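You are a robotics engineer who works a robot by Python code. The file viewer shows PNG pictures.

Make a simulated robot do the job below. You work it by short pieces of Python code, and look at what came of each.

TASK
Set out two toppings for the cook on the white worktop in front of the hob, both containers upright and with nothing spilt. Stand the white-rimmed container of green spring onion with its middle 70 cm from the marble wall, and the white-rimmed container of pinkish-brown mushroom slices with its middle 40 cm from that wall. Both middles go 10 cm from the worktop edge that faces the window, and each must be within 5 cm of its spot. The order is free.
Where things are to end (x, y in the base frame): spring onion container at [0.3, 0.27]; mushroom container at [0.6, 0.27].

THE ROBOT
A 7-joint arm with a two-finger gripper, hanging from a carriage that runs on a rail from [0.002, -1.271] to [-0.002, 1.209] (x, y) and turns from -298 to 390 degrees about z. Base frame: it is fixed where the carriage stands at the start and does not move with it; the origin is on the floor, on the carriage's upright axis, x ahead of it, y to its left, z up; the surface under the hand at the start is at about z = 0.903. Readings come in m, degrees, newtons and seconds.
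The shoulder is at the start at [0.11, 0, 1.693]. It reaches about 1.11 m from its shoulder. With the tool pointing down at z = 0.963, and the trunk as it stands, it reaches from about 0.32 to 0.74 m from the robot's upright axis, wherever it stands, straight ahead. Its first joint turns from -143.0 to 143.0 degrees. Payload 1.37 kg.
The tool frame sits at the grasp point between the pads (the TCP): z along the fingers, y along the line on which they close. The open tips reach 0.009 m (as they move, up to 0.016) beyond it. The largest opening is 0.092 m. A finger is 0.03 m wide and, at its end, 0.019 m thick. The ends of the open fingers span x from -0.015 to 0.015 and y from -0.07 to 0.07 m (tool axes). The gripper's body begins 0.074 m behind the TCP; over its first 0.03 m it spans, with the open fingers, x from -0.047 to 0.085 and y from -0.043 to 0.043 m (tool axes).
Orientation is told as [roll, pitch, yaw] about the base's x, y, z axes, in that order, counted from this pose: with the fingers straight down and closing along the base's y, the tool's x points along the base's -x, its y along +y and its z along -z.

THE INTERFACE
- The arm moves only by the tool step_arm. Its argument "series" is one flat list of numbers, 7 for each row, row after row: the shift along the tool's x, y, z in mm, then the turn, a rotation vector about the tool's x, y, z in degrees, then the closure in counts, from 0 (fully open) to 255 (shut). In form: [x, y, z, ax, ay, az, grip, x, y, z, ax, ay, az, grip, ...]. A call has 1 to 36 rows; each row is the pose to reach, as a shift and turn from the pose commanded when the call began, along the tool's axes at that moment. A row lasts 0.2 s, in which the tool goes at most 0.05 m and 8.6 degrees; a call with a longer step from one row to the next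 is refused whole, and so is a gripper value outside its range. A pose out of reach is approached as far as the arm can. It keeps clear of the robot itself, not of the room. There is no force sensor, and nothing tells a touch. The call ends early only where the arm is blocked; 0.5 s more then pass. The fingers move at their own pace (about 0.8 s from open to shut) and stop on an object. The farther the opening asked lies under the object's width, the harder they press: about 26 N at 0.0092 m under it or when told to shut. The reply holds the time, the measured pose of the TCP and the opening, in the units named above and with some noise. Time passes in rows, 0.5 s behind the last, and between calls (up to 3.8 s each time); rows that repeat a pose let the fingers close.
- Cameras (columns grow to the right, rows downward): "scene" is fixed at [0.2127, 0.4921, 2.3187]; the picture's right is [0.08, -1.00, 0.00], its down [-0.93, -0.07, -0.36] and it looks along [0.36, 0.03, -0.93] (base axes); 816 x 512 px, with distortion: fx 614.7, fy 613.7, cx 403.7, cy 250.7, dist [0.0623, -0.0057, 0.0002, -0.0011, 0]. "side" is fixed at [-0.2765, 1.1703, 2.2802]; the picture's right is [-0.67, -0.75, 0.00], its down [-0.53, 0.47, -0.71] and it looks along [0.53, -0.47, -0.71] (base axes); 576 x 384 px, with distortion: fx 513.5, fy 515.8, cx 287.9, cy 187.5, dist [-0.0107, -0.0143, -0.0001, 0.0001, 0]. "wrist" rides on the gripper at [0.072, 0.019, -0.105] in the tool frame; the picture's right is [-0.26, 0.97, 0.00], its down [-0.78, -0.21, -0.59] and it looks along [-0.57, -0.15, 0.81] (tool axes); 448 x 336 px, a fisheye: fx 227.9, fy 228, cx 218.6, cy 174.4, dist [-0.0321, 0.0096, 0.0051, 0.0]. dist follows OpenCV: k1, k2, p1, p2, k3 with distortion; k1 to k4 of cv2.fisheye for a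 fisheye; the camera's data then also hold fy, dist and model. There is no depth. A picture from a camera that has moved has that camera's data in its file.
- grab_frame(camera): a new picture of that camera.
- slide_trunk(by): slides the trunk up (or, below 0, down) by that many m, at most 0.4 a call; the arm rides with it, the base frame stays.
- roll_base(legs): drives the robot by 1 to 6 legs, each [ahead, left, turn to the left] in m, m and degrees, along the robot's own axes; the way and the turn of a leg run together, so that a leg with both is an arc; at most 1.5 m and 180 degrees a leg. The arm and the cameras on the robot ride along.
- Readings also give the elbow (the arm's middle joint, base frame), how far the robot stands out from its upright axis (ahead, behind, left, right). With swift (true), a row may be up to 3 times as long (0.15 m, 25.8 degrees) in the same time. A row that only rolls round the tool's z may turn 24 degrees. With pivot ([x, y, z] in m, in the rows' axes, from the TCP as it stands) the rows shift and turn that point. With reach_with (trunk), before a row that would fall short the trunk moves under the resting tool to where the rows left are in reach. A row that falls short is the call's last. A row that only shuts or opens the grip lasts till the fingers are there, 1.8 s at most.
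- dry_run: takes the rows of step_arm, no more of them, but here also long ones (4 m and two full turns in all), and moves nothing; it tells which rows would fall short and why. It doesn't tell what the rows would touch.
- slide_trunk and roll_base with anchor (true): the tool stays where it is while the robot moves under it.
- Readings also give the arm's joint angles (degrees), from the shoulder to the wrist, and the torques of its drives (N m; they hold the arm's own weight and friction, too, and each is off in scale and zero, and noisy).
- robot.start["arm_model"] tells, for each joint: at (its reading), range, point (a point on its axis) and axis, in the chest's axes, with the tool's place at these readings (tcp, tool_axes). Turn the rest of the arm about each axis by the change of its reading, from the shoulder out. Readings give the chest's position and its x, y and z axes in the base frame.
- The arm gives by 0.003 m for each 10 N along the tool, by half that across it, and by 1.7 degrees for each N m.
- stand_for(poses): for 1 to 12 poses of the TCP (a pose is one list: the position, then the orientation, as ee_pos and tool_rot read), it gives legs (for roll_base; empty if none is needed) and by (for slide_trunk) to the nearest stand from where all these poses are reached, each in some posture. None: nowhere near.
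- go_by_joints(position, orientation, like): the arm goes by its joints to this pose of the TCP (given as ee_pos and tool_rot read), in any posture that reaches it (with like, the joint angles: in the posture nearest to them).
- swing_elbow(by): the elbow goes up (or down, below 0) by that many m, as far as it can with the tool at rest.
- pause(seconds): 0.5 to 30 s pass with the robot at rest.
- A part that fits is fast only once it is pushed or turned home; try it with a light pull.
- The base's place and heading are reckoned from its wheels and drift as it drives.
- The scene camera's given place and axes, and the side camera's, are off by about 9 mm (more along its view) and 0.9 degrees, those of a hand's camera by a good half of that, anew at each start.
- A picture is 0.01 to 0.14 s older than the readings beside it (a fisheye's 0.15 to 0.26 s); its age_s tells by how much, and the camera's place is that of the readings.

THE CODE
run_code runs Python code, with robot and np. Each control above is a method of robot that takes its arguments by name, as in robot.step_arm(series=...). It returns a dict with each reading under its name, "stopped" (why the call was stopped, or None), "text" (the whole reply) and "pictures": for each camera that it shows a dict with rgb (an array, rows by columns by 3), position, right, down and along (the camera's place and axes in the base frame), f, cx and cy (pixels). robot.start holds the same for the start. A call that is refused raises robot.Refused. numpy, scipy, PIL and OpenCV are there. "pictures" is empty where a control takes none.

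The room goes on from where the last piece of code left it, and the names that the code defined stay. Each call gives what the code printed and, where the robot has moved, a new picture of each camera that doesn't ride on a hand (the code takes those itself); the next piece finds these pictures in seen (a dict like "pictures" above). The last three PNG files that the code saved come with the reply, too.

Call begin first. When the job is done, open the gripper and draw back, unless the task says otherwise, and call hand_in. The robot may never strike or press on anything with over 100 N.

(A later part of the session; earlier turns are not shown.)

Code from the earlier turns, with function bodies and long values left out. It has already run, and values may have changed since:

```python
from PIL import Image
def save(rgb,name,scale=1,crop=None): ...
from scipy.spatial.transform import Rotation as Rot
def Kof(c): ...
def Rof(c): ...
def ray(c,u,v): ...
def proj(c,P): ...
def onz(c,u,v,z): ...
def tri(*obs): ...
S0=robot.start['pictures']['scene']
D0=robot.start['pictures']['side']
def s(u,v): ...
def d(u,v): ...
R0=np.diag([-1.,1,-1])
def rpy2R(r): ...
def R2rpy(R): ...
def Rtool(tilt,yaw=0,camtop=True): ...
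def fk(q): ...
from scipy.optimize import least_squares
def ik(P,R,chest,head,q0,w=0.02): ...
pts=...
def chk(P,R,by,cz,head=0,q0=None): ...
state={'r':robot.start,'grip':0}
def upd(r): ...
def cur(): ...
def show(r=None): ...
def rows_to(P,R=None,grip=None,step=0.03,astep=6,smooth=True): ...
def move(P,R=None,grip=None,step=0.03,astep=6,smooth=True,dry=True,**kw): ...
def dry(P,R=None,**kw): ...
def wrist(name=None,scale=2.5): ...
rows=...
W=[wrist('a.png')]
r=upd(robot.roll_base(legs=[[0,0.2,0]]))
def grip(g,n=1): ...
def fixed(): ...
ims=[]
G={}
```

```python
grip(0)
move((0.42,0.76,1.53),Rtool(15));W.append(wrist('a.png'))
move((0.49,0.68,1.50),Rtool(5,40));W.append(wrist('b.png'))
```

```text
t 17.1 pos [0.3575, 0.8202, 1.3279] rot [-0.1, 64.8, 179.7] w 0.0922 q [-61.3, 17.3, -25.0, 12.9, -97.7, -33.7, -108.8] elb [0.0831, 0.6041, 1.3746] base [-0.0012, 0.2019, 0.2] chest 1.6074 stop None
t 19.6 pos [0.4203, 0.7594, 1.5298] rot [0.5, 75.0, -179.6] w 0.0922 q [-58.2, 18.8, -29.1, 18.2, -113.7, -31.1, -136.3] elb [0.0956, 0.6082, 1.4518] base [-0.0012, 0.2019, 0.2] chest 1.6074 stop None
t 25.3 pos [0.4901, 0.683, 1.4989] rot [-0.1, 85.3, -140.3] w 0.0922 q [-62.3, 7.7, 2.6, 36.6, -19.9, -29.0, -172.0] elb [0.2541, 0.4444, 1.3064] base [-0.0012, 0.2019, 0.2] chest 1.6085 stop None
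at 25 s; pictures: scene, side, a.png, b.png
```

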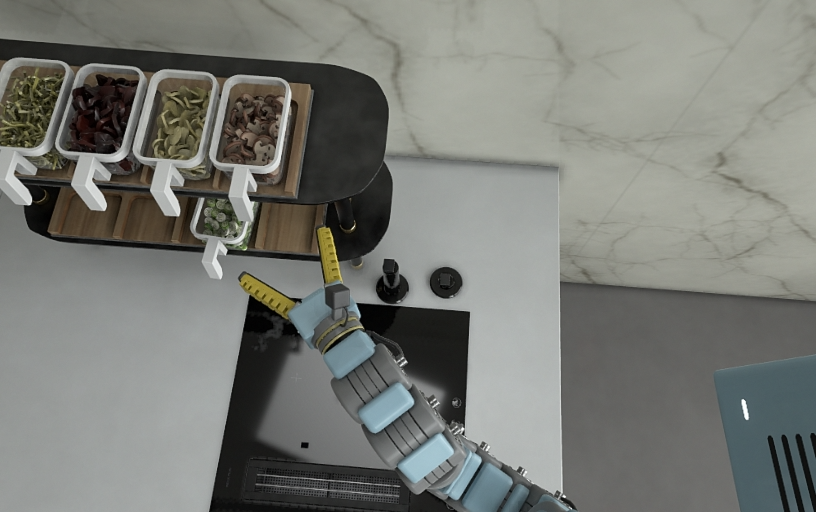

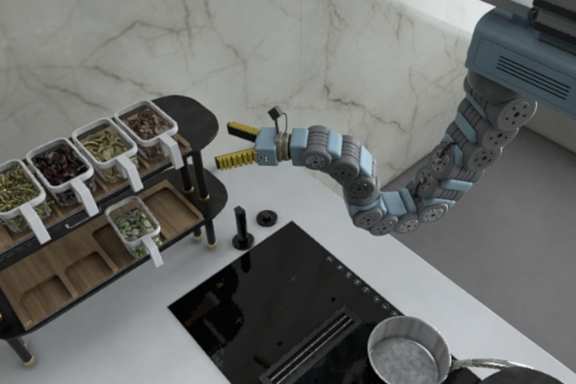

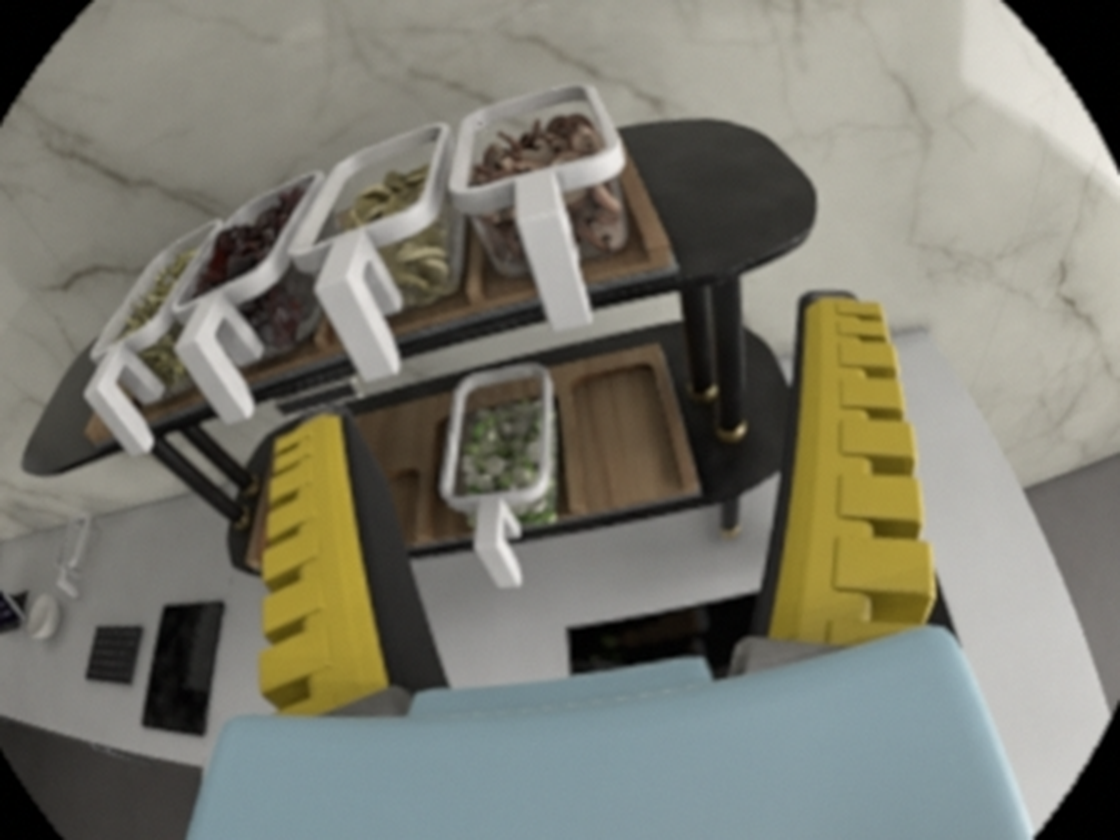

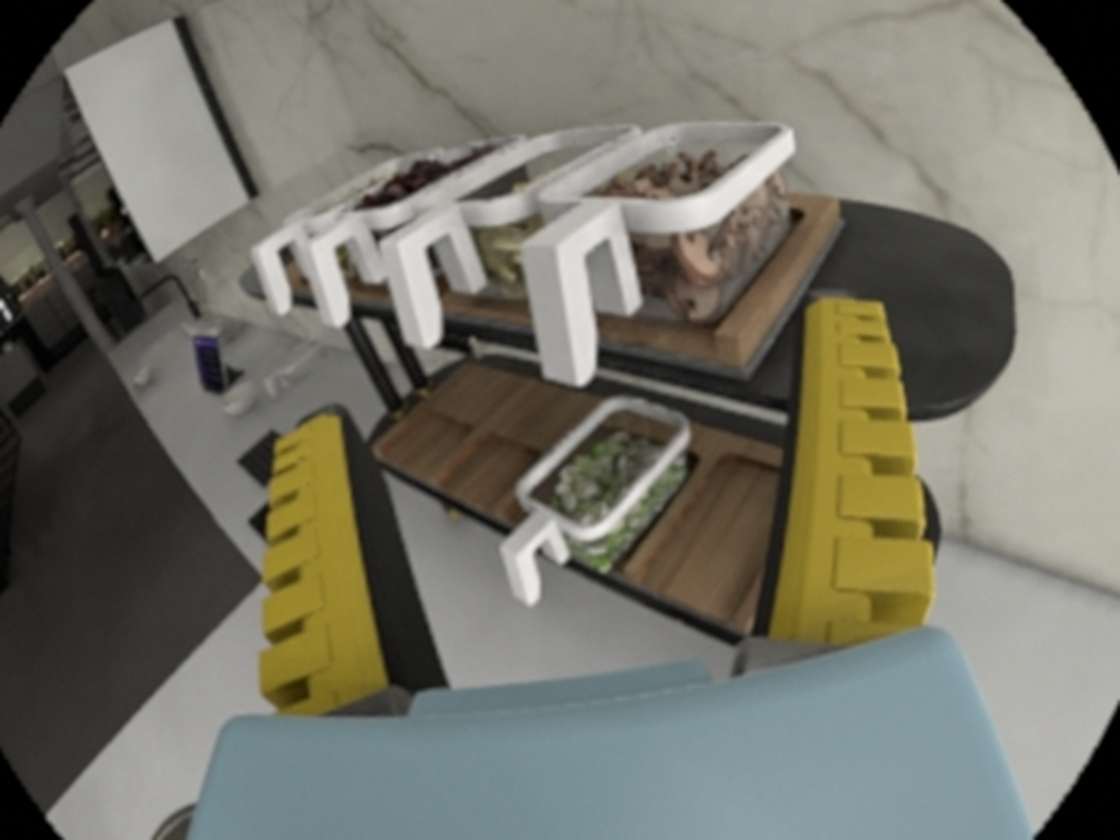

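```python
from PIL import ImageDraw
def zoom(c,box,k,name=None,pts=None,grid=10):
    im=Image.fromarray(c['rgb']).crop(box);im=im.resize((im.width*k,im.height*k),Image.BICUBIC)
    dr=ImageDraw.Draw(im)
    if grid:
        for u in range((box[0]//grid+1)*grid,box[2],grid):
            x=(u-box[0]+.5)*k; dr.line([(x,0),(x,8)],fill=(255,255,0)); dr.text((x+2,8),str(u),fill=(255,255,0))
        for v in range((box[1]//grid+1)*grid,box[3],grid):
            y=(v-box[1]+.5)*k; dr.line([(0,y),(8,y)],fill=(255,255,0)); dr.text((10,y-5),str(v),fill=(255,255,0))
    if pts is not None:
        for (u,v) in proj(c,pts):
            x=(u-box[0]+.5)*k;y=(v-box[1]+.5)*k; dr.ellipse([x-3,y-3,x+3,y+3],outline=(255,0,0),fill=(255,0,0))
    if name: im.save(name)
    return im
zoom(W[2],(170,20,290,140),8,'a.png')
zoom(W[3],(195,35,345,165),8,'b.png')
zoom(S0,(200,60,320,230),6,'c.png')
```

```text
at 25 s; pictures: a.png, b.png, c.png
```

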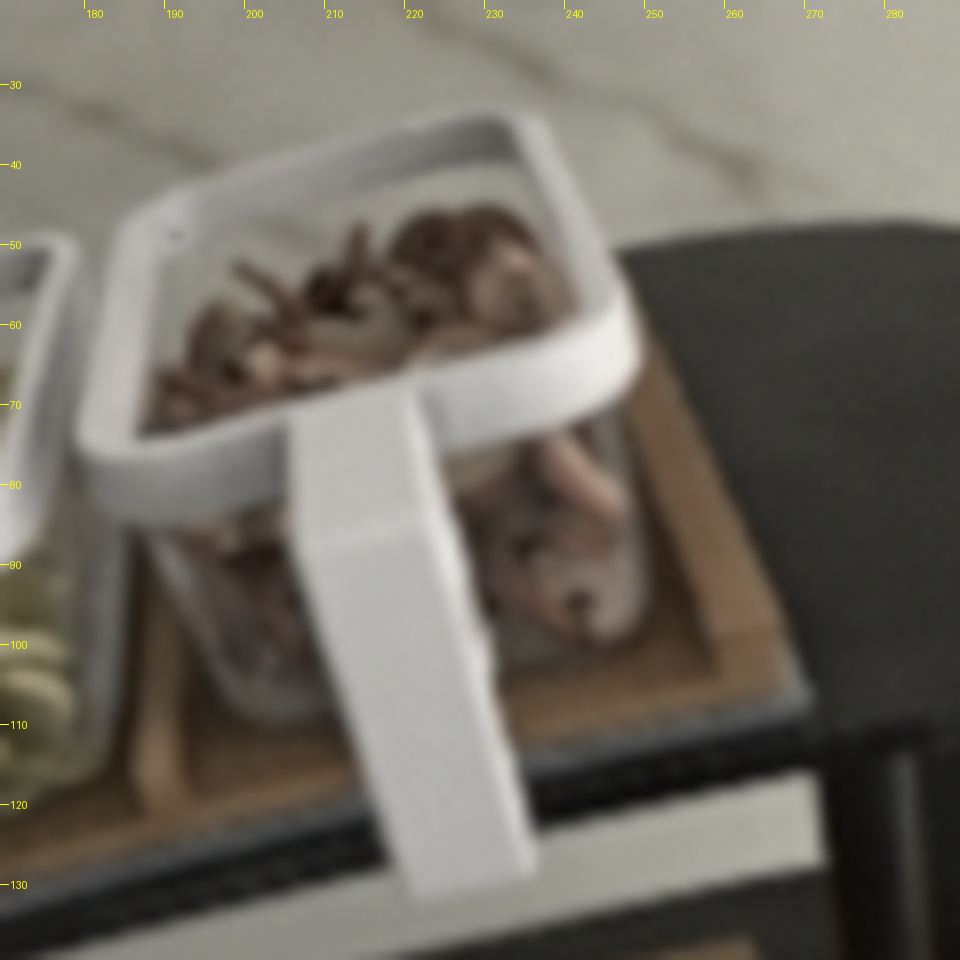

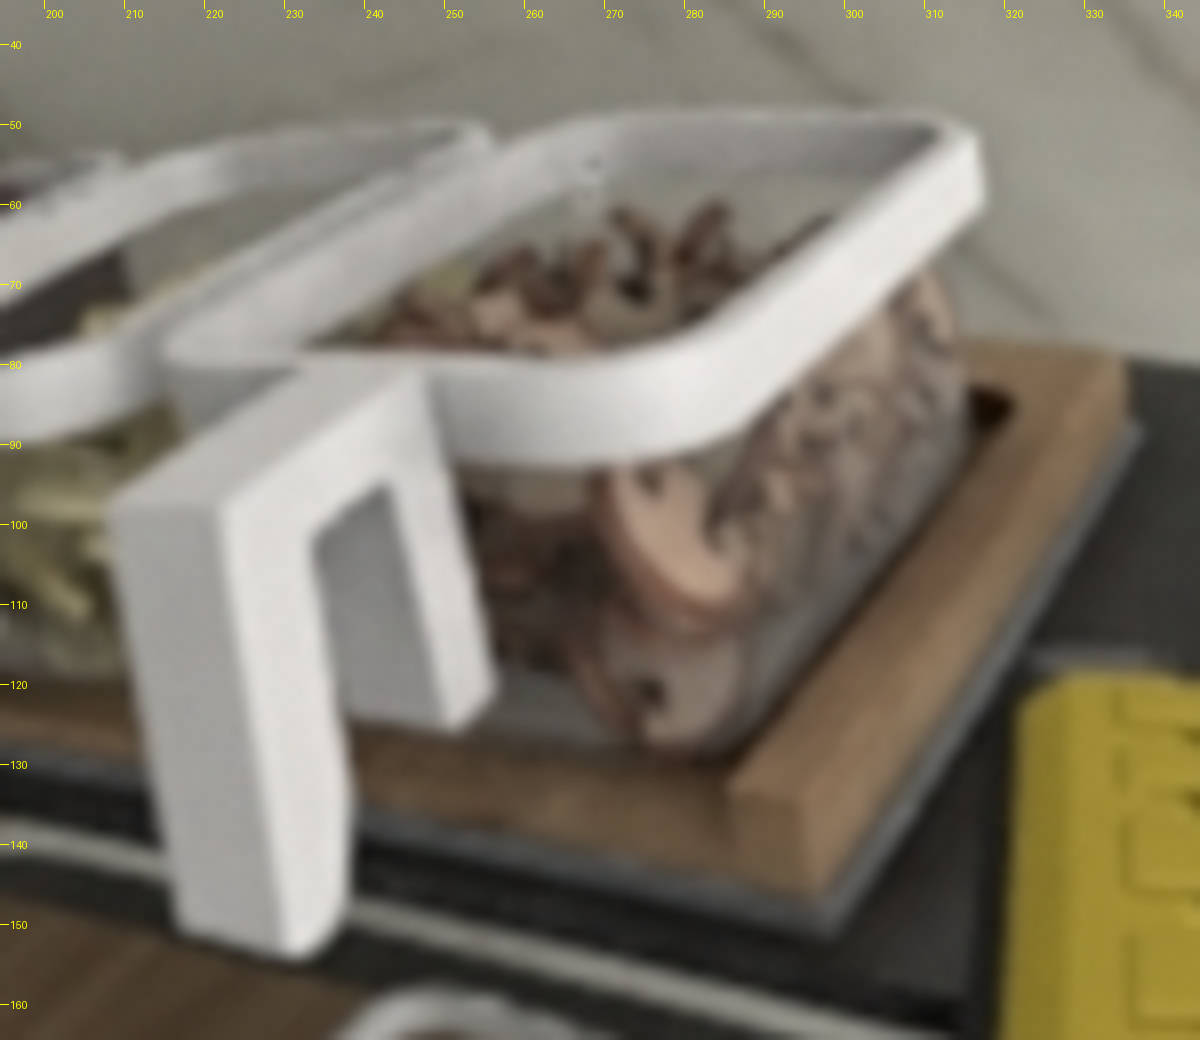

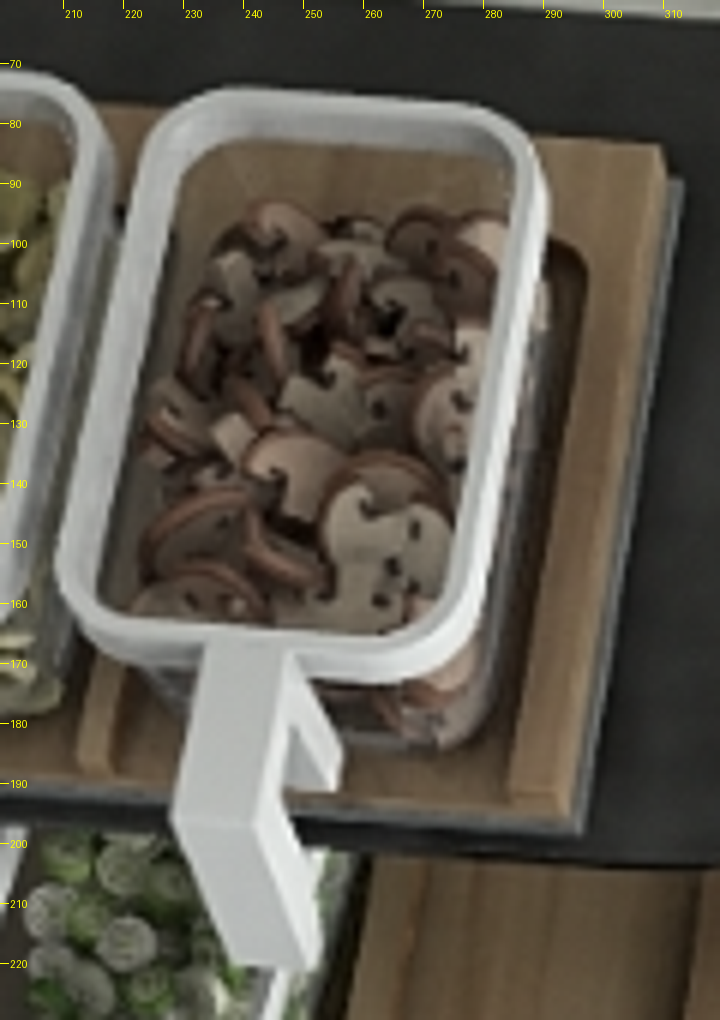

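```python
def z_(c,box,k): return lambda u,v:(c,(u+.5)/k-.5+box[0],(v+.5)/k-.5+box[1])
def w_(i): return lambda u,v:(W[i],(u+.5)/2.5-.5,(v+.5)/2.5-.5)
A=z_(W[2],(170,20),8);B=z_(W[3],(195,35),8);C=z_(S0,(200,60),6)
w0,w1,w2,w3=[w_(i) for i in range(4)]
OBS={k:list(v) for k,v in pts.items()} if isinstance(pts,dict) else {}
OBS={'hobL':[s(750,796),d(670,908),w0(393,468),w1(559,435),w2(568,627)],
'hobR':[s(1409,846),d(1169,564),w1(972,343)],
'm tipL':[C(228,964),d(705,357),A(411,902),B(178,930)],
'm tipR':[C(305,970),d(735,342),A(527,880),B(290,961)],
'm bendL':[C(173,818),d(679,267),A(293,548),B(106,503)],
'm bendR':[C(257,824),d(710,255),A(424,521),B(220,510)],
'm rootL':[C(206,641),d(640,230),A(287,420),B(305,366)],
'm rootR':[C(285,648),d(672,219),A(408,388),B(415,370)],
'o tipL':[s(641,745),d(627,750),w1(467,320),w0(241,390),w2(499,588)],
'o tipR':[s(665,746),d(652,736),w1(494,314),w0(257,386),w2(518,584),w3(529,604)],
'o bendL':[s(605,693),d(605,677),w1(432,244),w0(198,337),w2(474,545),w3(501,547)],
'o bendR':[s(636,696),d(630,665),w1(463,235),w0(213,331),w2(494,541),w3(513,553)],
'o rootL':[s(625,625),d(570,636),w1(441,199)],
'o rootR':[s(655,628),d(598,624),w1(466,193)],
'tray up':[C(563,795),d(765,276),A(778,630),B(805,800)],
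'tray up back':[C(660,146),B(1122,350)],
'tray low':[s(961,674),d(812,548),w1(723,209),w0(476,266),w2(699,494)],
'post':[s(1168,705),d(958,520),w1(851,238),w0(650,273)],
'disc':[s(1336,748),d(1066,543),w1(912,299),w0(765,325)],
'corner':[(S0,559,167),(D0,264.5,141),w1(940,143),w0(846,149),w2(926,329)],
}
def cname(c): return 'wrist' if c['model']=='fisheye' else ('scene' if c['rgb'].shape[1]==816 else 'side')
CAL={k:np.zeros(6) for k in ('scene','side','wrist')}
def cal(c,CAL_=None):
    x=(CAL_ or CAL)[cname(c)];R=Rof(c);U,_,V=np.linalg.svd(R);R=U@V
    Rn=R@Rot.from_rotvec(x[3:]).as_matrix();o=dict(c)
    o.update(position=np.array(c['position'])+R@x[:3],right=Rn[:,0],down=Rn[:,1],along=Rn[:,2]);return o
ZP={'hobL':(0.903,.002),'hobR':(0.903,.002),'corner':(0.9,.004)}
EXTRA=[]
def ba():
    global CAL,PT
    ks=list(OBS);P0=np.array([tri(*OBS[k])[0] for k in ks])
    def f(x,rep=False):
        Cc={'scene':x[:6],'side':x[6:12],'wrist':x[12:18]};P=x[18:].reshape(-1,3);r=[];cache={}
        for k,p in zip(ks,P):
            e=[]
            for c,u,v in OBS[k]:
                if id(c) not in cache: cache[id(c)]=cal(c,Cc)
                e.append(proj(cache[id(c)],p)[0]-(u,v))
            if rep: print(k,p,np.round(np.linalg.norm(e,axis=1),1))
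            r+=list(np.ravel(e)/0.7)
            if k in ZP: r.append((p[2]-ZP[k][0])/ZP[k][1])
        for (c,u,v),p in EXTRA:
            e=proj(cal(c,Cc),p)[0]-(u,v); r+=list(e/1.0)
            if rep: print('extra',e)
        for n,sc in (('scene',1),('side',1),('wrist',.55)):
            r+=list(Cc[n][:3]/(np.array([.006,.006,.012])*sc))+list(Cc[n][3:]/(np.radians(.6)*sc))
        return np.array(r)
    o=least_squares(f,np.r_[np.zeros(18),P0.ravel()],loss='soft_l1',f_scale=2,x_scale=0.01)
    f(o.x,True);CAL={'scene':o.x[:6],'side':o.x[6:12],'wrist':o.x[12:18]};PT=dict(zip(ks,o.x[18:].reshape(-1,3)))
    for k,v in CAL.items(): print(k,v[:3],np.degrees(v[3:]))
ba()
```

```text
hobL [0.5952 0.8904 0.9027] [0.7 0.4 0.9 0.8 0.9]
hobR [0.5935 0.3691 0.9038] [0.3 0.3 0.5]
m tipL [0.5685 0.7771 1.4327] [0.7 1.  0.8 0.4]
m tipR [0.5688 0.7568 1.4317] [1.1 0.8 0.6 0.3]
m bendL [0.5802 0.7767 1.4973] [0.6 0.7 0.4 0.3]
m bendR [0.5799 0.7565 1.4968] [0.3 0.1 0.2 0.2]
m rootL [0.6274 0.7767 1.4975] [0.2 0.5 0.3 0.2]
m rootR [0.6263 0.7559 1.4977] [0.9 1.1 0.5 0.3]
o tipL [0.5536 0.8994 1.1606] [2.9 0.7 0.6 0.8 0.2]
o tipR [0.5539 0.881  1.1594] [1.2 0.4 0.4 1.2 0.5 0. ]
o bendL [0.5661 0.8992 1.2244] [0.3 1.  0.7 0.5 0.7 0.8]
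o bendR [0.5647 0.8801 1.2256] [0.4 0.6 0.6 1.  1.2 0.8]
o rootL [0.6122 0.8956 1.2245] [0.3 0.2 0.3]
o rootR [0.6112 0.8771 1.2235] [0.4 0.8 0.1]
tray up [0.6221 0.7001 1.4344] [0.9 4.3 0.5 1.4]
tray up back [0.8249 0.7003 1.4338] [0.4 0.5]
tray low [0.6257 0.6964 1.1419] [0.4 2.  0.3 0.3 0.8]
post [0.6398 0.5597 1.0679] [0.4 0.4 0.5 0.8]
disc [0.6633 0.4319 0.9216] [0.3 0.3 0.6 0.4]
corner [0.9953 0.1567 0.9002] [0.1 0.3 0.3 0.3 0.2]
scene [0.0051 0.0038 0.0061] [-0.6957 -0.3008  0.0739]
side [-0.0026  0.0013 -0.0237] [-0.4805  0.167   0.0979]
wrist [-0.0028 -0.001  -0.0049] [-0.5012 -0.2086 -0.0309]
at 25 s; pictures: none, as the robot has not moved
```

```python
def ony(ob,y):
    o,dd=ray(cal(ob[0]),ob[1],ob[2]);return o+dd*(y-o[1])/dd[1]
def onzc(ob,z): return onz(cal(ob[0]),ob[1],ob[2],z)
for n,uv in dict(bend=(220,510),inner=(310,540),inner2=(388,482),lowin=(354,800),lowin2=(348,920),tip2=(310,958),tip=(290,961),stub=(452,732),stub2=(497,692)).items():
    print(n,ony(B(*uv),0.7565))
for n,uv in dict(backL=(230,88),backR=(470,104),leftB=(143,160),leftF=(57,555),rightB=(538,180),rightF=(468,575),front=(350,640)).items():
    print(n,onzc(C(*uv),1.499))
for n,uv in dict(trayBot=(818,893),trayTop=(805,800),slotTop=(730,795),slotBot=(738,872),contBot=(690,760)).items():
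    o,dd=ray(cal(W[3]),*B(*uv)[1:]);print(n,o+dd*(0.624-o[0])/dd[0])
for n,uv in dict(backL=(465,468),leftB=(424,520),leftF=(495,630),rightB=(552,472),rightF=(638,585)).items():
    print('onion',n,onzc(d(*uv),1.226))
w=cal(G[255][1]);P,R=G[255][2]
print('closed tips', proj(w,[P+R@np.array([x,0,z]) for x,z in [(0.015,0.012),(0,0),(-0.015,0.012)]]))
zoom(w,(180,110,280,210),8,'a.png',pts=[P+R@np.array([x,0,z]) for x,z in [(0.015,0.012),(0,0),(-0.015,0.012)]])
w=cal(G[200][1]);P,R=G[200][2]
zoom(w,(180,110,280,210),8,'b.png',pts=[P+R@np.array([x,y,z]) for x,z in [(0.015,0.012),(-0.015,0.012)] for y in (-.0103,.0103)])
w=cal(G[200][0]['scene'])
zoom(w,(160,340,250,430),8,'c.png',pts=[P+R@np.array([x,y,z]) for x,z in [(0.015,0.012),(-0.015,0.012)] for y in (-.0103,.0103)])
```

```text
bend [0.5802 0.7565 1.4969]
inner [0.5953 0.7565 1.4848]
inner2 [0.6147 0.7565 1.4845]
lowin [0.5902 0.7565 1.445 ]
lowin2 [0.5824 0.7565 1.4288]
tip2 [0.5727 0.7565 1.429 ]
tip [0.5687 0.7565 1.4315]
stub [0.616  0.7565 1.441 ]
stub2 [0.6296 0.7565 1.4403]
backL [0.7878 0.7974 1.499 ]
backR [0.7882 0.7347 1.499 ]
leftB [0.7639 0.816  1.499 ]
leftF [0.6476 0.8169 1.499 ]
rightB [0.7665 0.7138 1.499 ]
rightF [0.6504 0.715  1.499 ]
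front [0.63   0.7412 1.499 ]
trayBot [0.624  0.7002 1.4184]
trayTop [0.624  0.7012 1.4349]
slotTop [0.624  0.7136 1.433 ]
slotBot [0.624  0.7137 1.4189]
contBot [0.624  0.7197 1.4379]
onion backL [0.7953 0.8726 1.226 ]
onion leftB [0.7695 0.9188 1.226 ]
onion leftF [0.6484 0.931  1.226 ]
onion rightB [0.75  0.828 1.226]
onion rightF [0.6181 0.8388 1.226 ]
closed tips [[217.5463 137.7946]
 [224.1694 169.2612]
 [229.5273 176.6199]]
at 25 s; pictures: a.png, b.png, c.png
```

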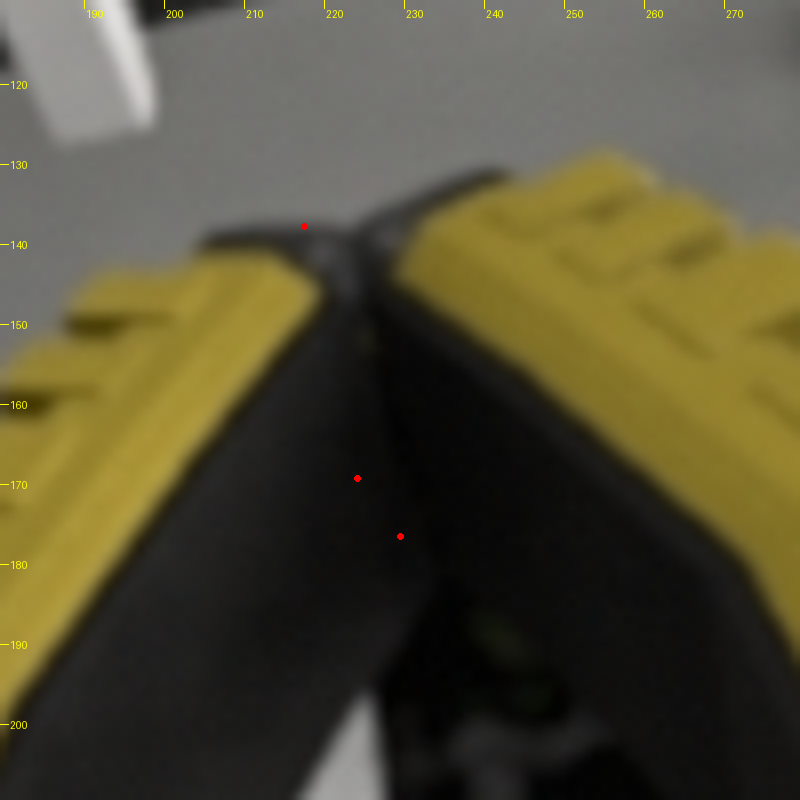

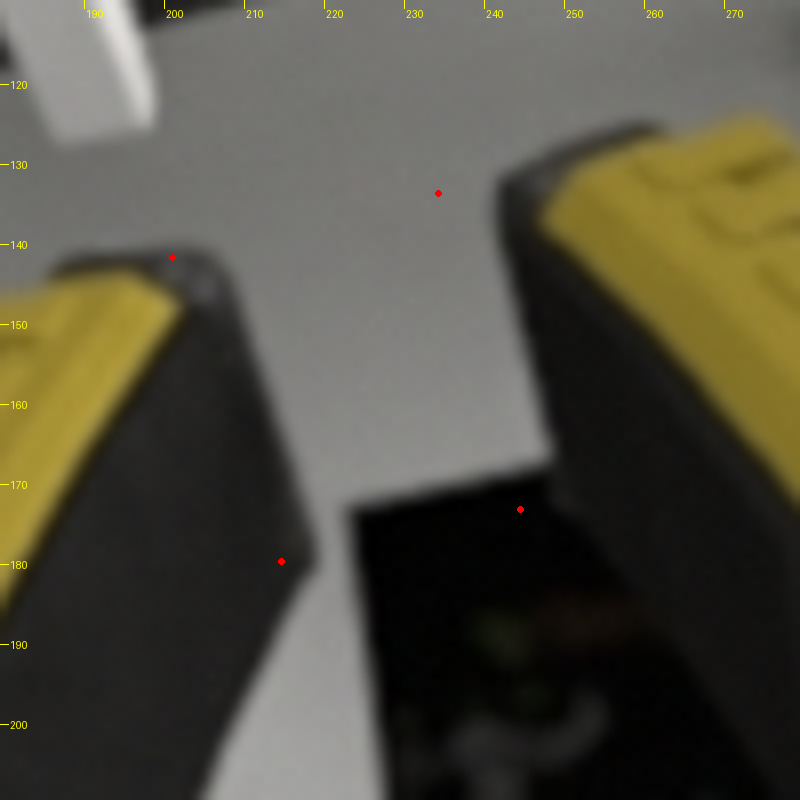

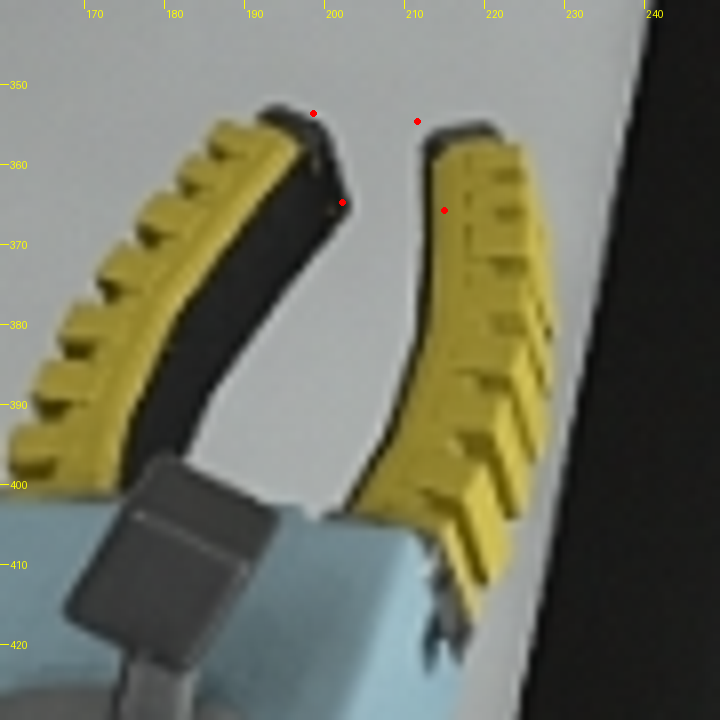

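```python
P,R=G[200][2];w=G[200][1]
EXTRA=[((w,u,v),P+R@np.array(p)) for (u,v),p in [((208.5,143),(.014,-.0103,.010)),((219,180),(-.014,-.0103,.010)),((241.5,134),(.014,.0103,.010)),((248.5,172),(-.014,.0103,.010))]]
EXTRA+=[((G[200][0]['scene'],u,v),P+R@np.array(p)) for (u,v),p in [((200,355.5),(.014,-.0103,.010)),((203,365.5),(-.014,-.0103,.010)),((212.5,356.5),(.014,.0103,.010))]]
OBS['tray up']=[C(563,795),A(778,630),B(805,800)]
ba()
for uv in [(455,366),(500,363),(550,369),(575,378)]: print('pot handle',onzc((D0,*uv),1.0),onzc((D0,*uv),1.04))
Rg=Rtool(22)
dry((0.47,0.765,1.52),Rg)
```

```text
hobL [0.594  0.8923 0.9022] [0.7 0.6 0.9 0.9 1. ]
hobR [0.5922 0.3728 0.9038] [0.3 0.2 0.6]
m tipL [0.5673 0.78   1.4317] [0.6 0.9 0.8 0.8]
m tipR [0.5676 0.7598 1.4307] [1.  0.6 0.5 0.6]
m bendL [0.579  0.7797 1.4961] [0.5 0.6 0.7 0.6]
m bendR [0.5787 0.7596 1.4956] [0.3 0.2 0.4 0.1]
m rootL [0.6261 0.7796 1.4961] [0.2 0.5 0.4 0.3]
m rootR [0.625  0.759  1.4964] [0.9 1.3 0.6 0.4]
o tipL [0.5533 0.9019 1.1588] [2.9 0.6 0.8 0.7 0.1]
o tipR [0.5532 0.8834 1.1579] [1.2 0.4 0.4 1.  0.6 0.3]
o bendL [0.5655 0.9016 1.2226] [0.3 1.  0.9 0.6 1.  1. ]
o bendR [0.5641 0.8826 1.2239] [0.4 0.7 0.4 1.  1.5 0.8]
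o rootL [0.6113 0.8981 1.223 ] [0.2 0.2 0.2]
o rootR [0.6103 0.8797 1.222 ] [0.4 0.8 0.2]
tray up [0.621  0.7032 1.4339] [1.  0.7 0.7]
tray up back [0.823  0.7032 1.4324] [0.3 0.3]
tray low [0.6251 0.6993 1.1404] [0.4 1.9 0.3 0.4 0.6]
post [0.6388 0.5628 1.0668] [0.3 0.4 0.5 0.8]
disc [0.6619 0.4351 0.921 ] [0.3 0.3 0.6 0.3]
corner [0.9926 0.1606 0.9   ] [0.3 0.4 0.3 0.4 0.4]
extra [-2.1589 -0.1917]
extra [-0.1971 -0.813 ]
extra [-0.9157  0.773 ]
extra [1.1978 0.5887]
extra [-0.1    -0.4081]
extra [ 0.32   -0.0306]
extra [ 0.4822 -0.4256]
scene [-0.0003  0.0038  0.0106] [-0.7521 -0.214   0.0669]
side [-0.0052  0.0038 -0.0209] [-0.5045  0.1909  0.0952]
wrist [-0.0063 -0.0005 -0.0026] [-0.6363 -0.0382 -0.0372]
pot handle [-0.1282  0.4481  1.    ] [-0.133   0.4709  1.04  ]
pot handle [-0.2038  0.3524  1.    ] [-0.2063  0.3782  1.04  ]
pot handle [-0.3023  0.2691  1.    ] [-0.3018  0.2975  1.04  ]
pot handle [-0.3592  0.2433  1.    ] [-0.3569  0.2725  1.04  ]
every row is in reach
at 25 s; pictures: scene, side
```

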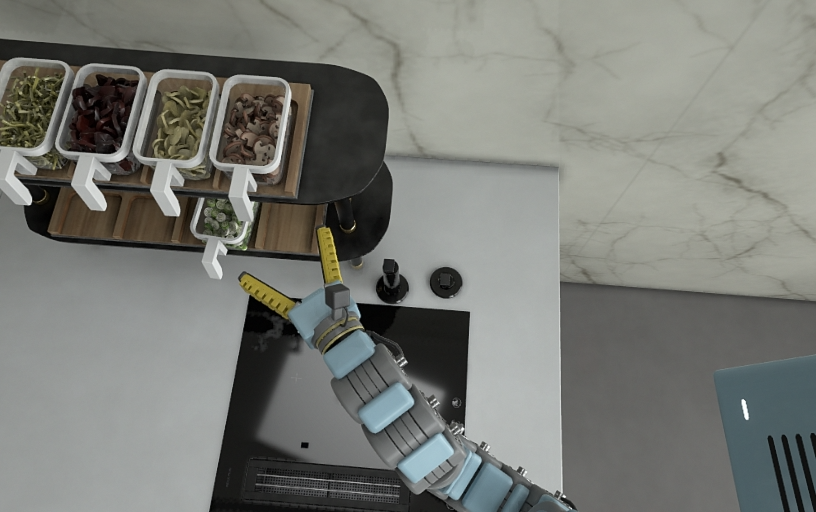

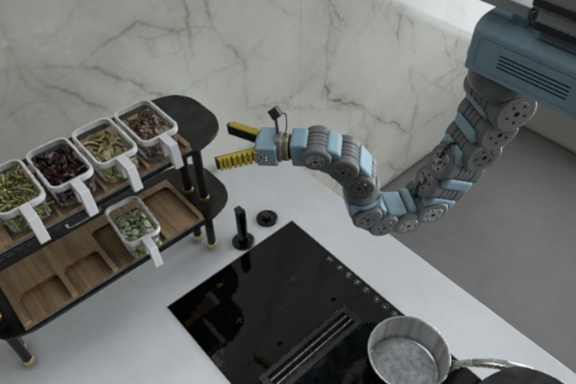

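```python
move((0.47,0.765,1.52),Rg,grip=100);W.append(wrist())
hp=[PT[k] for k in PT if k.startswith('m ')]
zoom(cal(W[-1]),(120,20,330,200),5,'a.png',pts=hp)
```

```text
t 28.0 pos [0.4701, 0.7613, 1.5214] rot [0.1, 68.1, -179.5] w 0.0568 q [-99.4, 20.0, 16.5, 20.9, -51.3, -36.5, -142.0] elb [0.1781, 0.6193, 1.4462] base [-0.0012, 0.2019, 0.2] chest 1.6057 stop None
at 28 s; pictures: scene, side, a.png
```

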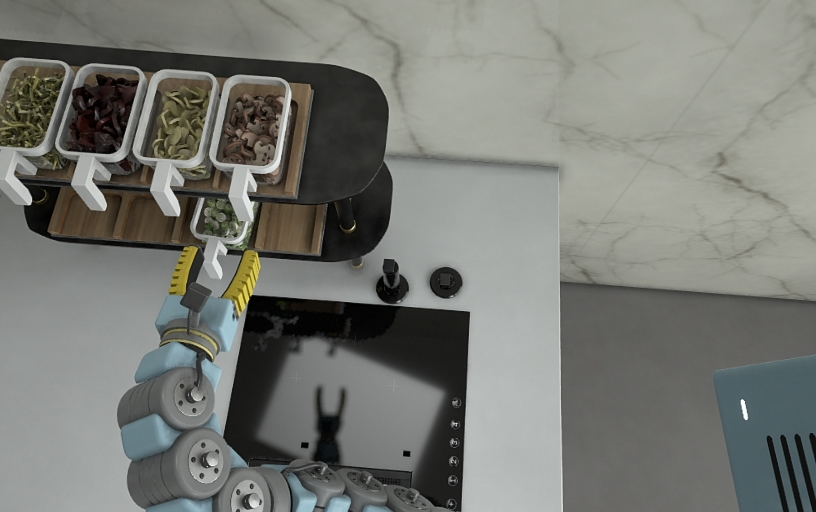

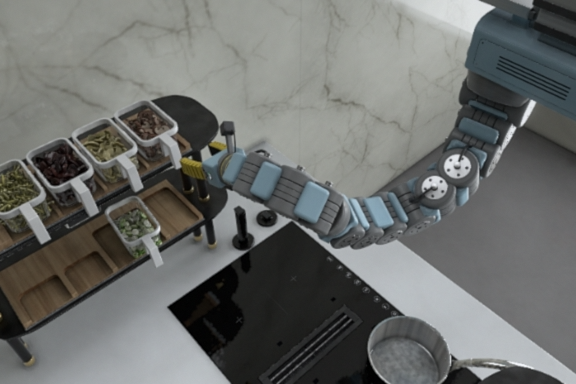

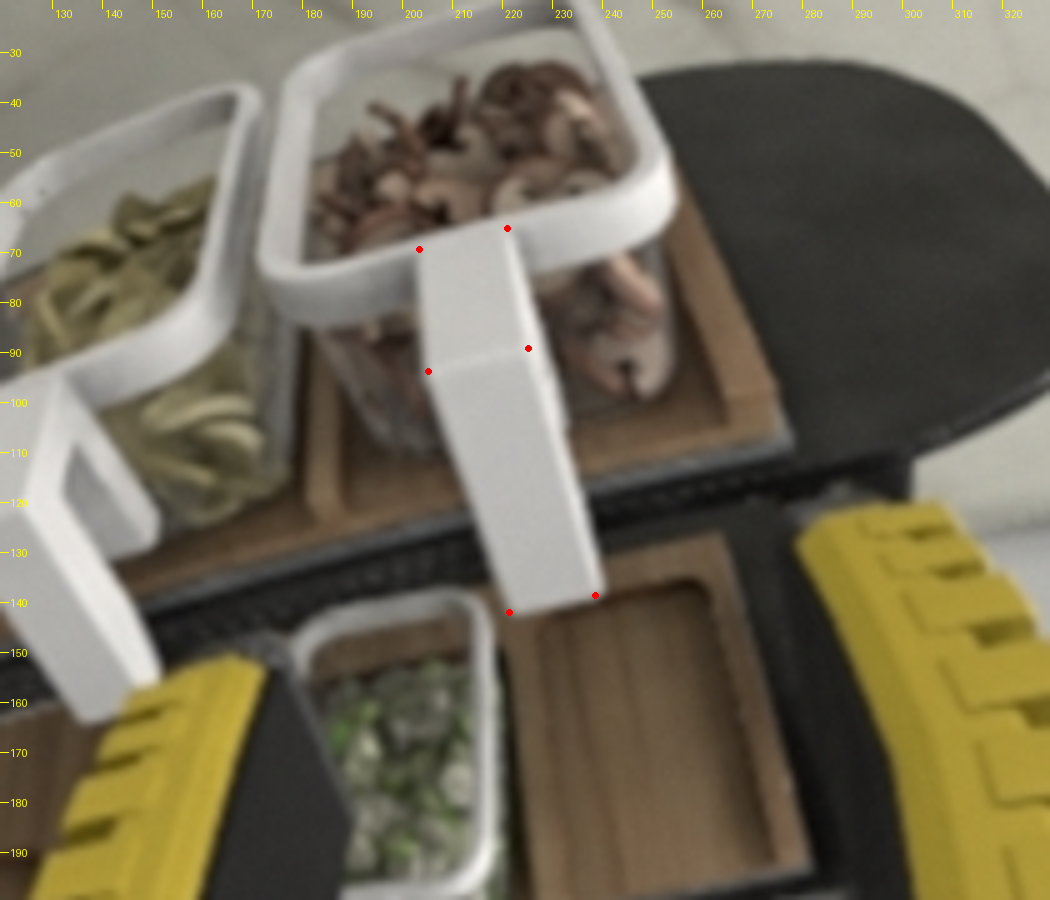

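```python
Pm=np.array([0.5777,0.7695,1.4777])
move(Pm-0.035*Rg[:,2],Rg,step=0.02)
move(Pm,Rg,step=0.012)
W.append(wrist())
zoom(cal(W[-1]),(120,40,330,230),5,'a.png',pts=hp)
f=fixed();zoom(f['scene'],(170,130,320,280),6,'b.png');zoom(f['side'],(120,100,240,200),7,'c.png')
print(state['r']['joint torques'])
```

```text
t 29.8 pos [0.5446, 0.7708, 1.4902] rot [0.5, 67.6, -179.4] w 0.0568 q [-92.3, 20.5, 15.7, 18.7, -46.3, -33.4, -137.6] elb [0.228, 0.6176, 1.4398] base [-0.0012, 0.2019, 0.2] chest 1.6058 stop None
t 31.1 pos [0.5791, 0.7692, 1.4781] rot [-0.5, 68.1, 179.4] w 0.0568 q [-89.5, 20.5, 15.7, 17.8, -44.5, -31.9, -135.6] elb [0.2509, 0.6125, 1.4354] base [-0.0012, 0.2019, 0.2] chest 1.6057 stop None
[-0.8, 17.54, 3.49, 5.84, -2.03, 0.88, 0.05]
at 31 s; pictures: scene, side, a.png, b.png, c.png
```

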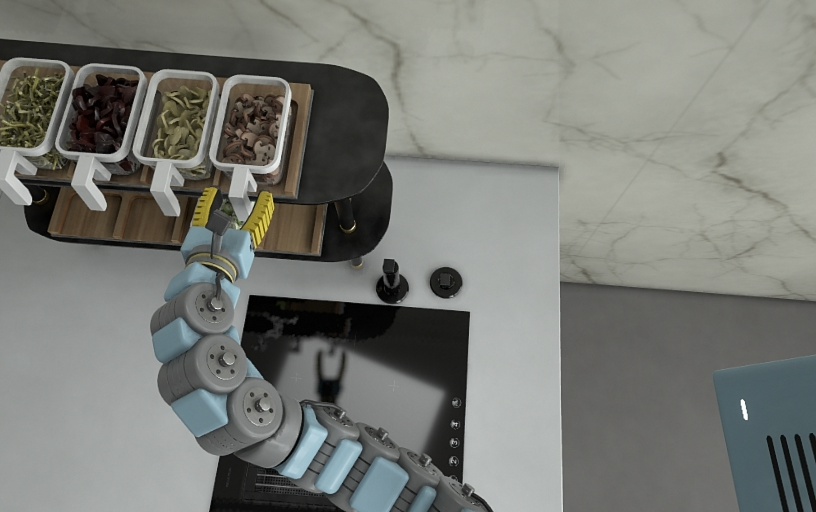

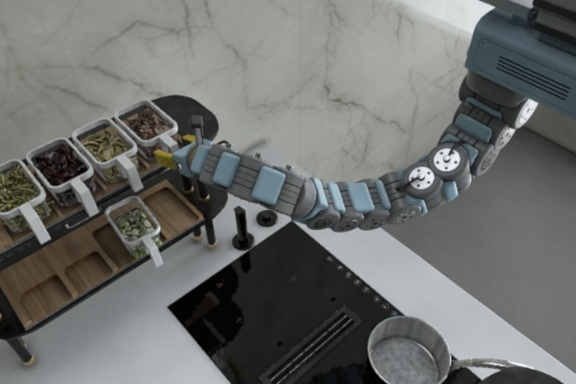

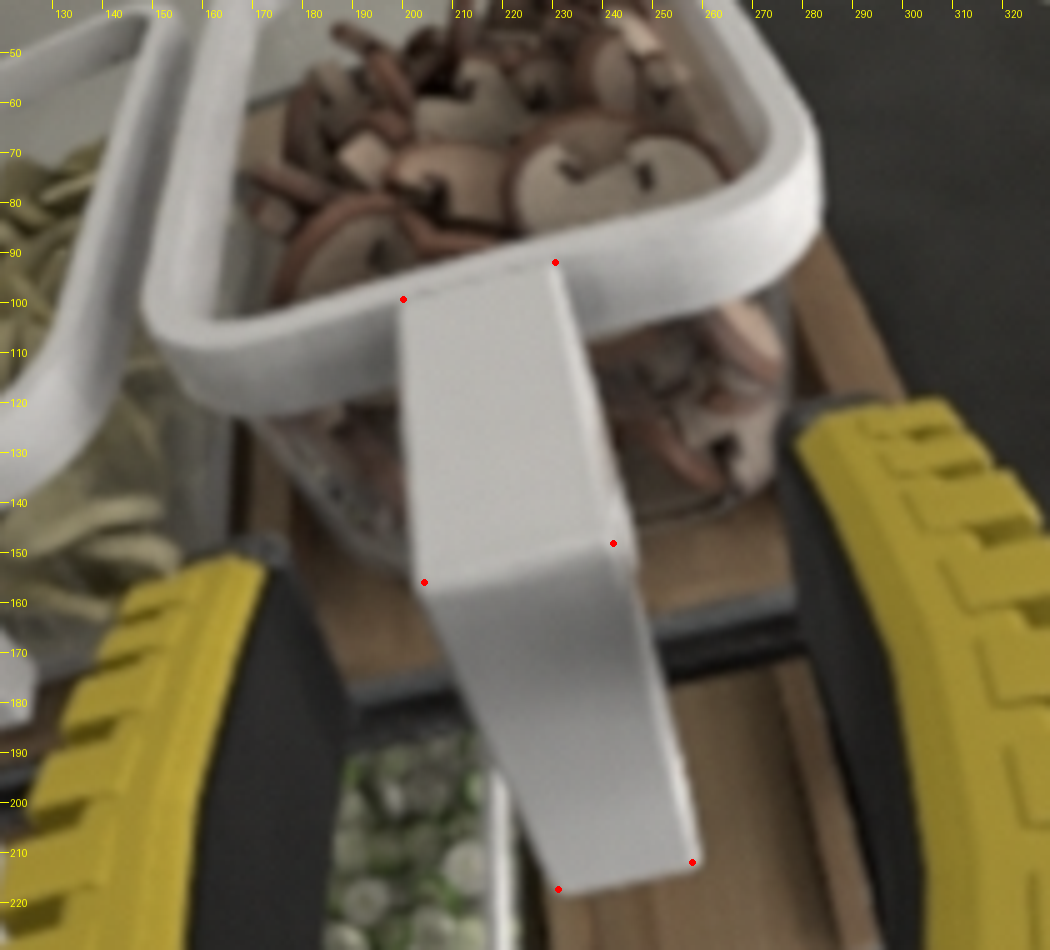

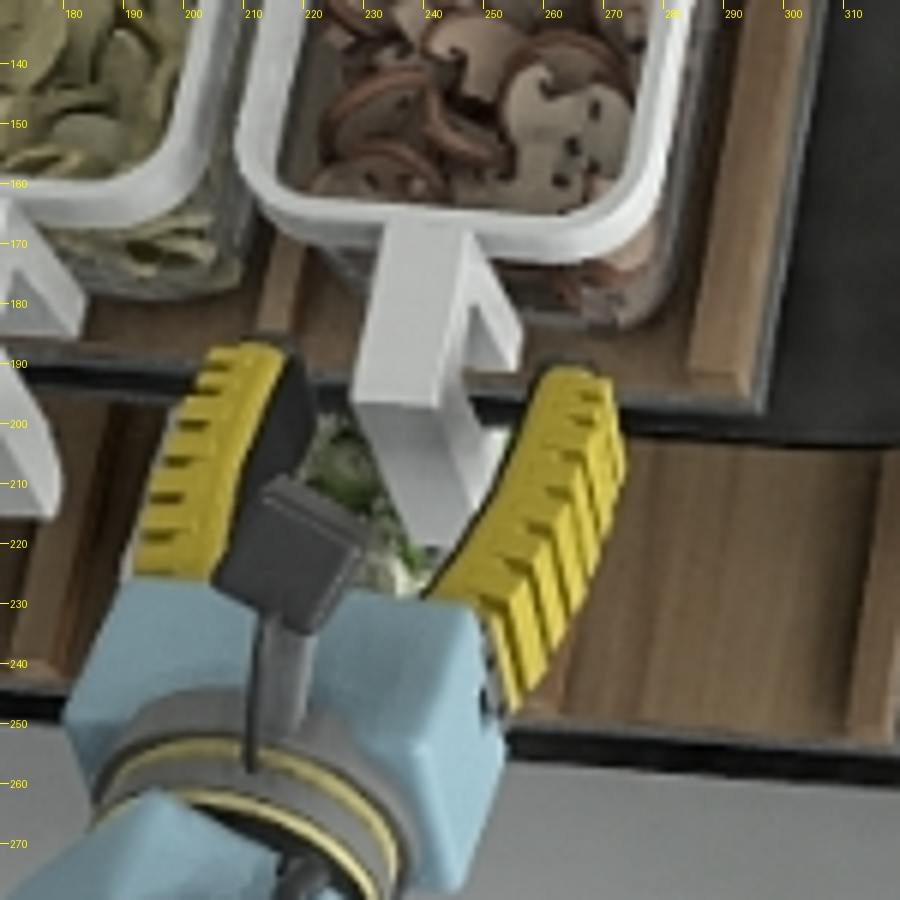

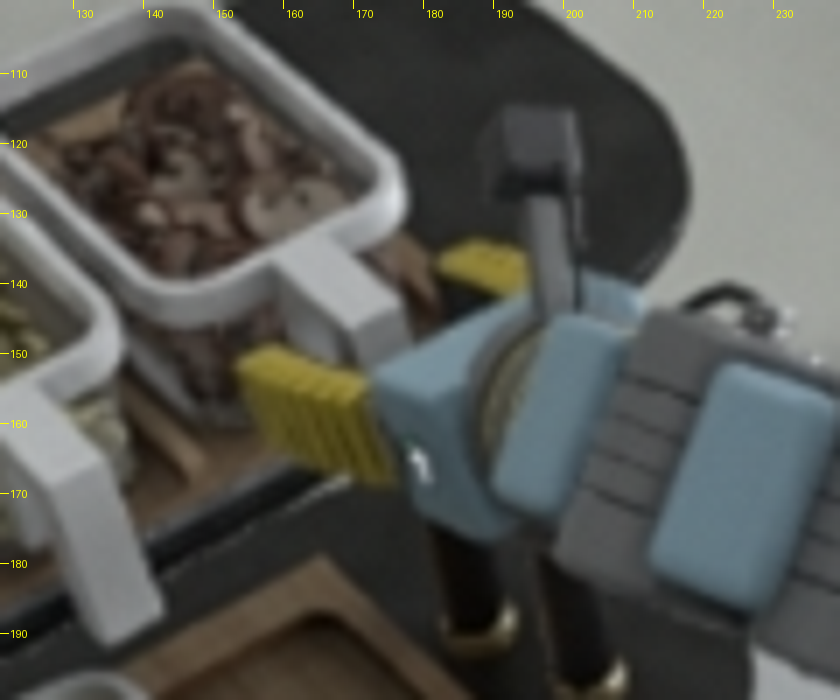

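```python
rows=[]
for g in (140,170,190,205,220,240,255,255): rows+=[0,0,-1.0,0,0,0,g]
state['grip']=255
r=upd(robot.step_arm(series=rows));show();print(r['joint torques'])
Wg=wrist();Fg=fixed()
P,R=cur()
move(P+[0,0,0.012],None,step=0.004);print(state['r']['joint torques'])
W1=wrist();F1=fixed()
Image.fromarray(np.hstack([zoom(w,(120,0,330,230),4) for w in (Wg,W1)])).save('a.png')
Image.fromarray(np.hstack([zoom(f['scene'],(170,60,320,250),5) for f in (Fg,F1)])).save('b.png')
```

```text
t 33.4 pos [0.5768, 0.7688, 1.4789] rot [-0.6, 68.1, 179.4] w 0.0117 q [-89.4, 20.4, 15.6, 17.9, -44.3, -32.1, -135.9] elb [0.252, 0.6111, 1.4354] base [-0.0012, 0.2019, 0.2] chest 1.6057 stop None
[-0.76, 16.82, 3.33, 4.52, -1.92, 0.5, 0.01]
t 34.9 pos [0.5781, 0.7687, 1.4902] rot [-0.6, 68.1, 179.5] w 0.0117 q [-89.8, 20.9, 15.8, 17.8, -44.7, -32.1, -136.7] elb [0.2503, 0.616, 1.4451] base [-0.0012, 0.2019, 0.2] chest 1.6057 stop None
[-1.46, 19.58, 4.4, 9.26, -2.74, 2.53, 0.07]
at 35 s; pictures: scene, side, a.png, b.png
```

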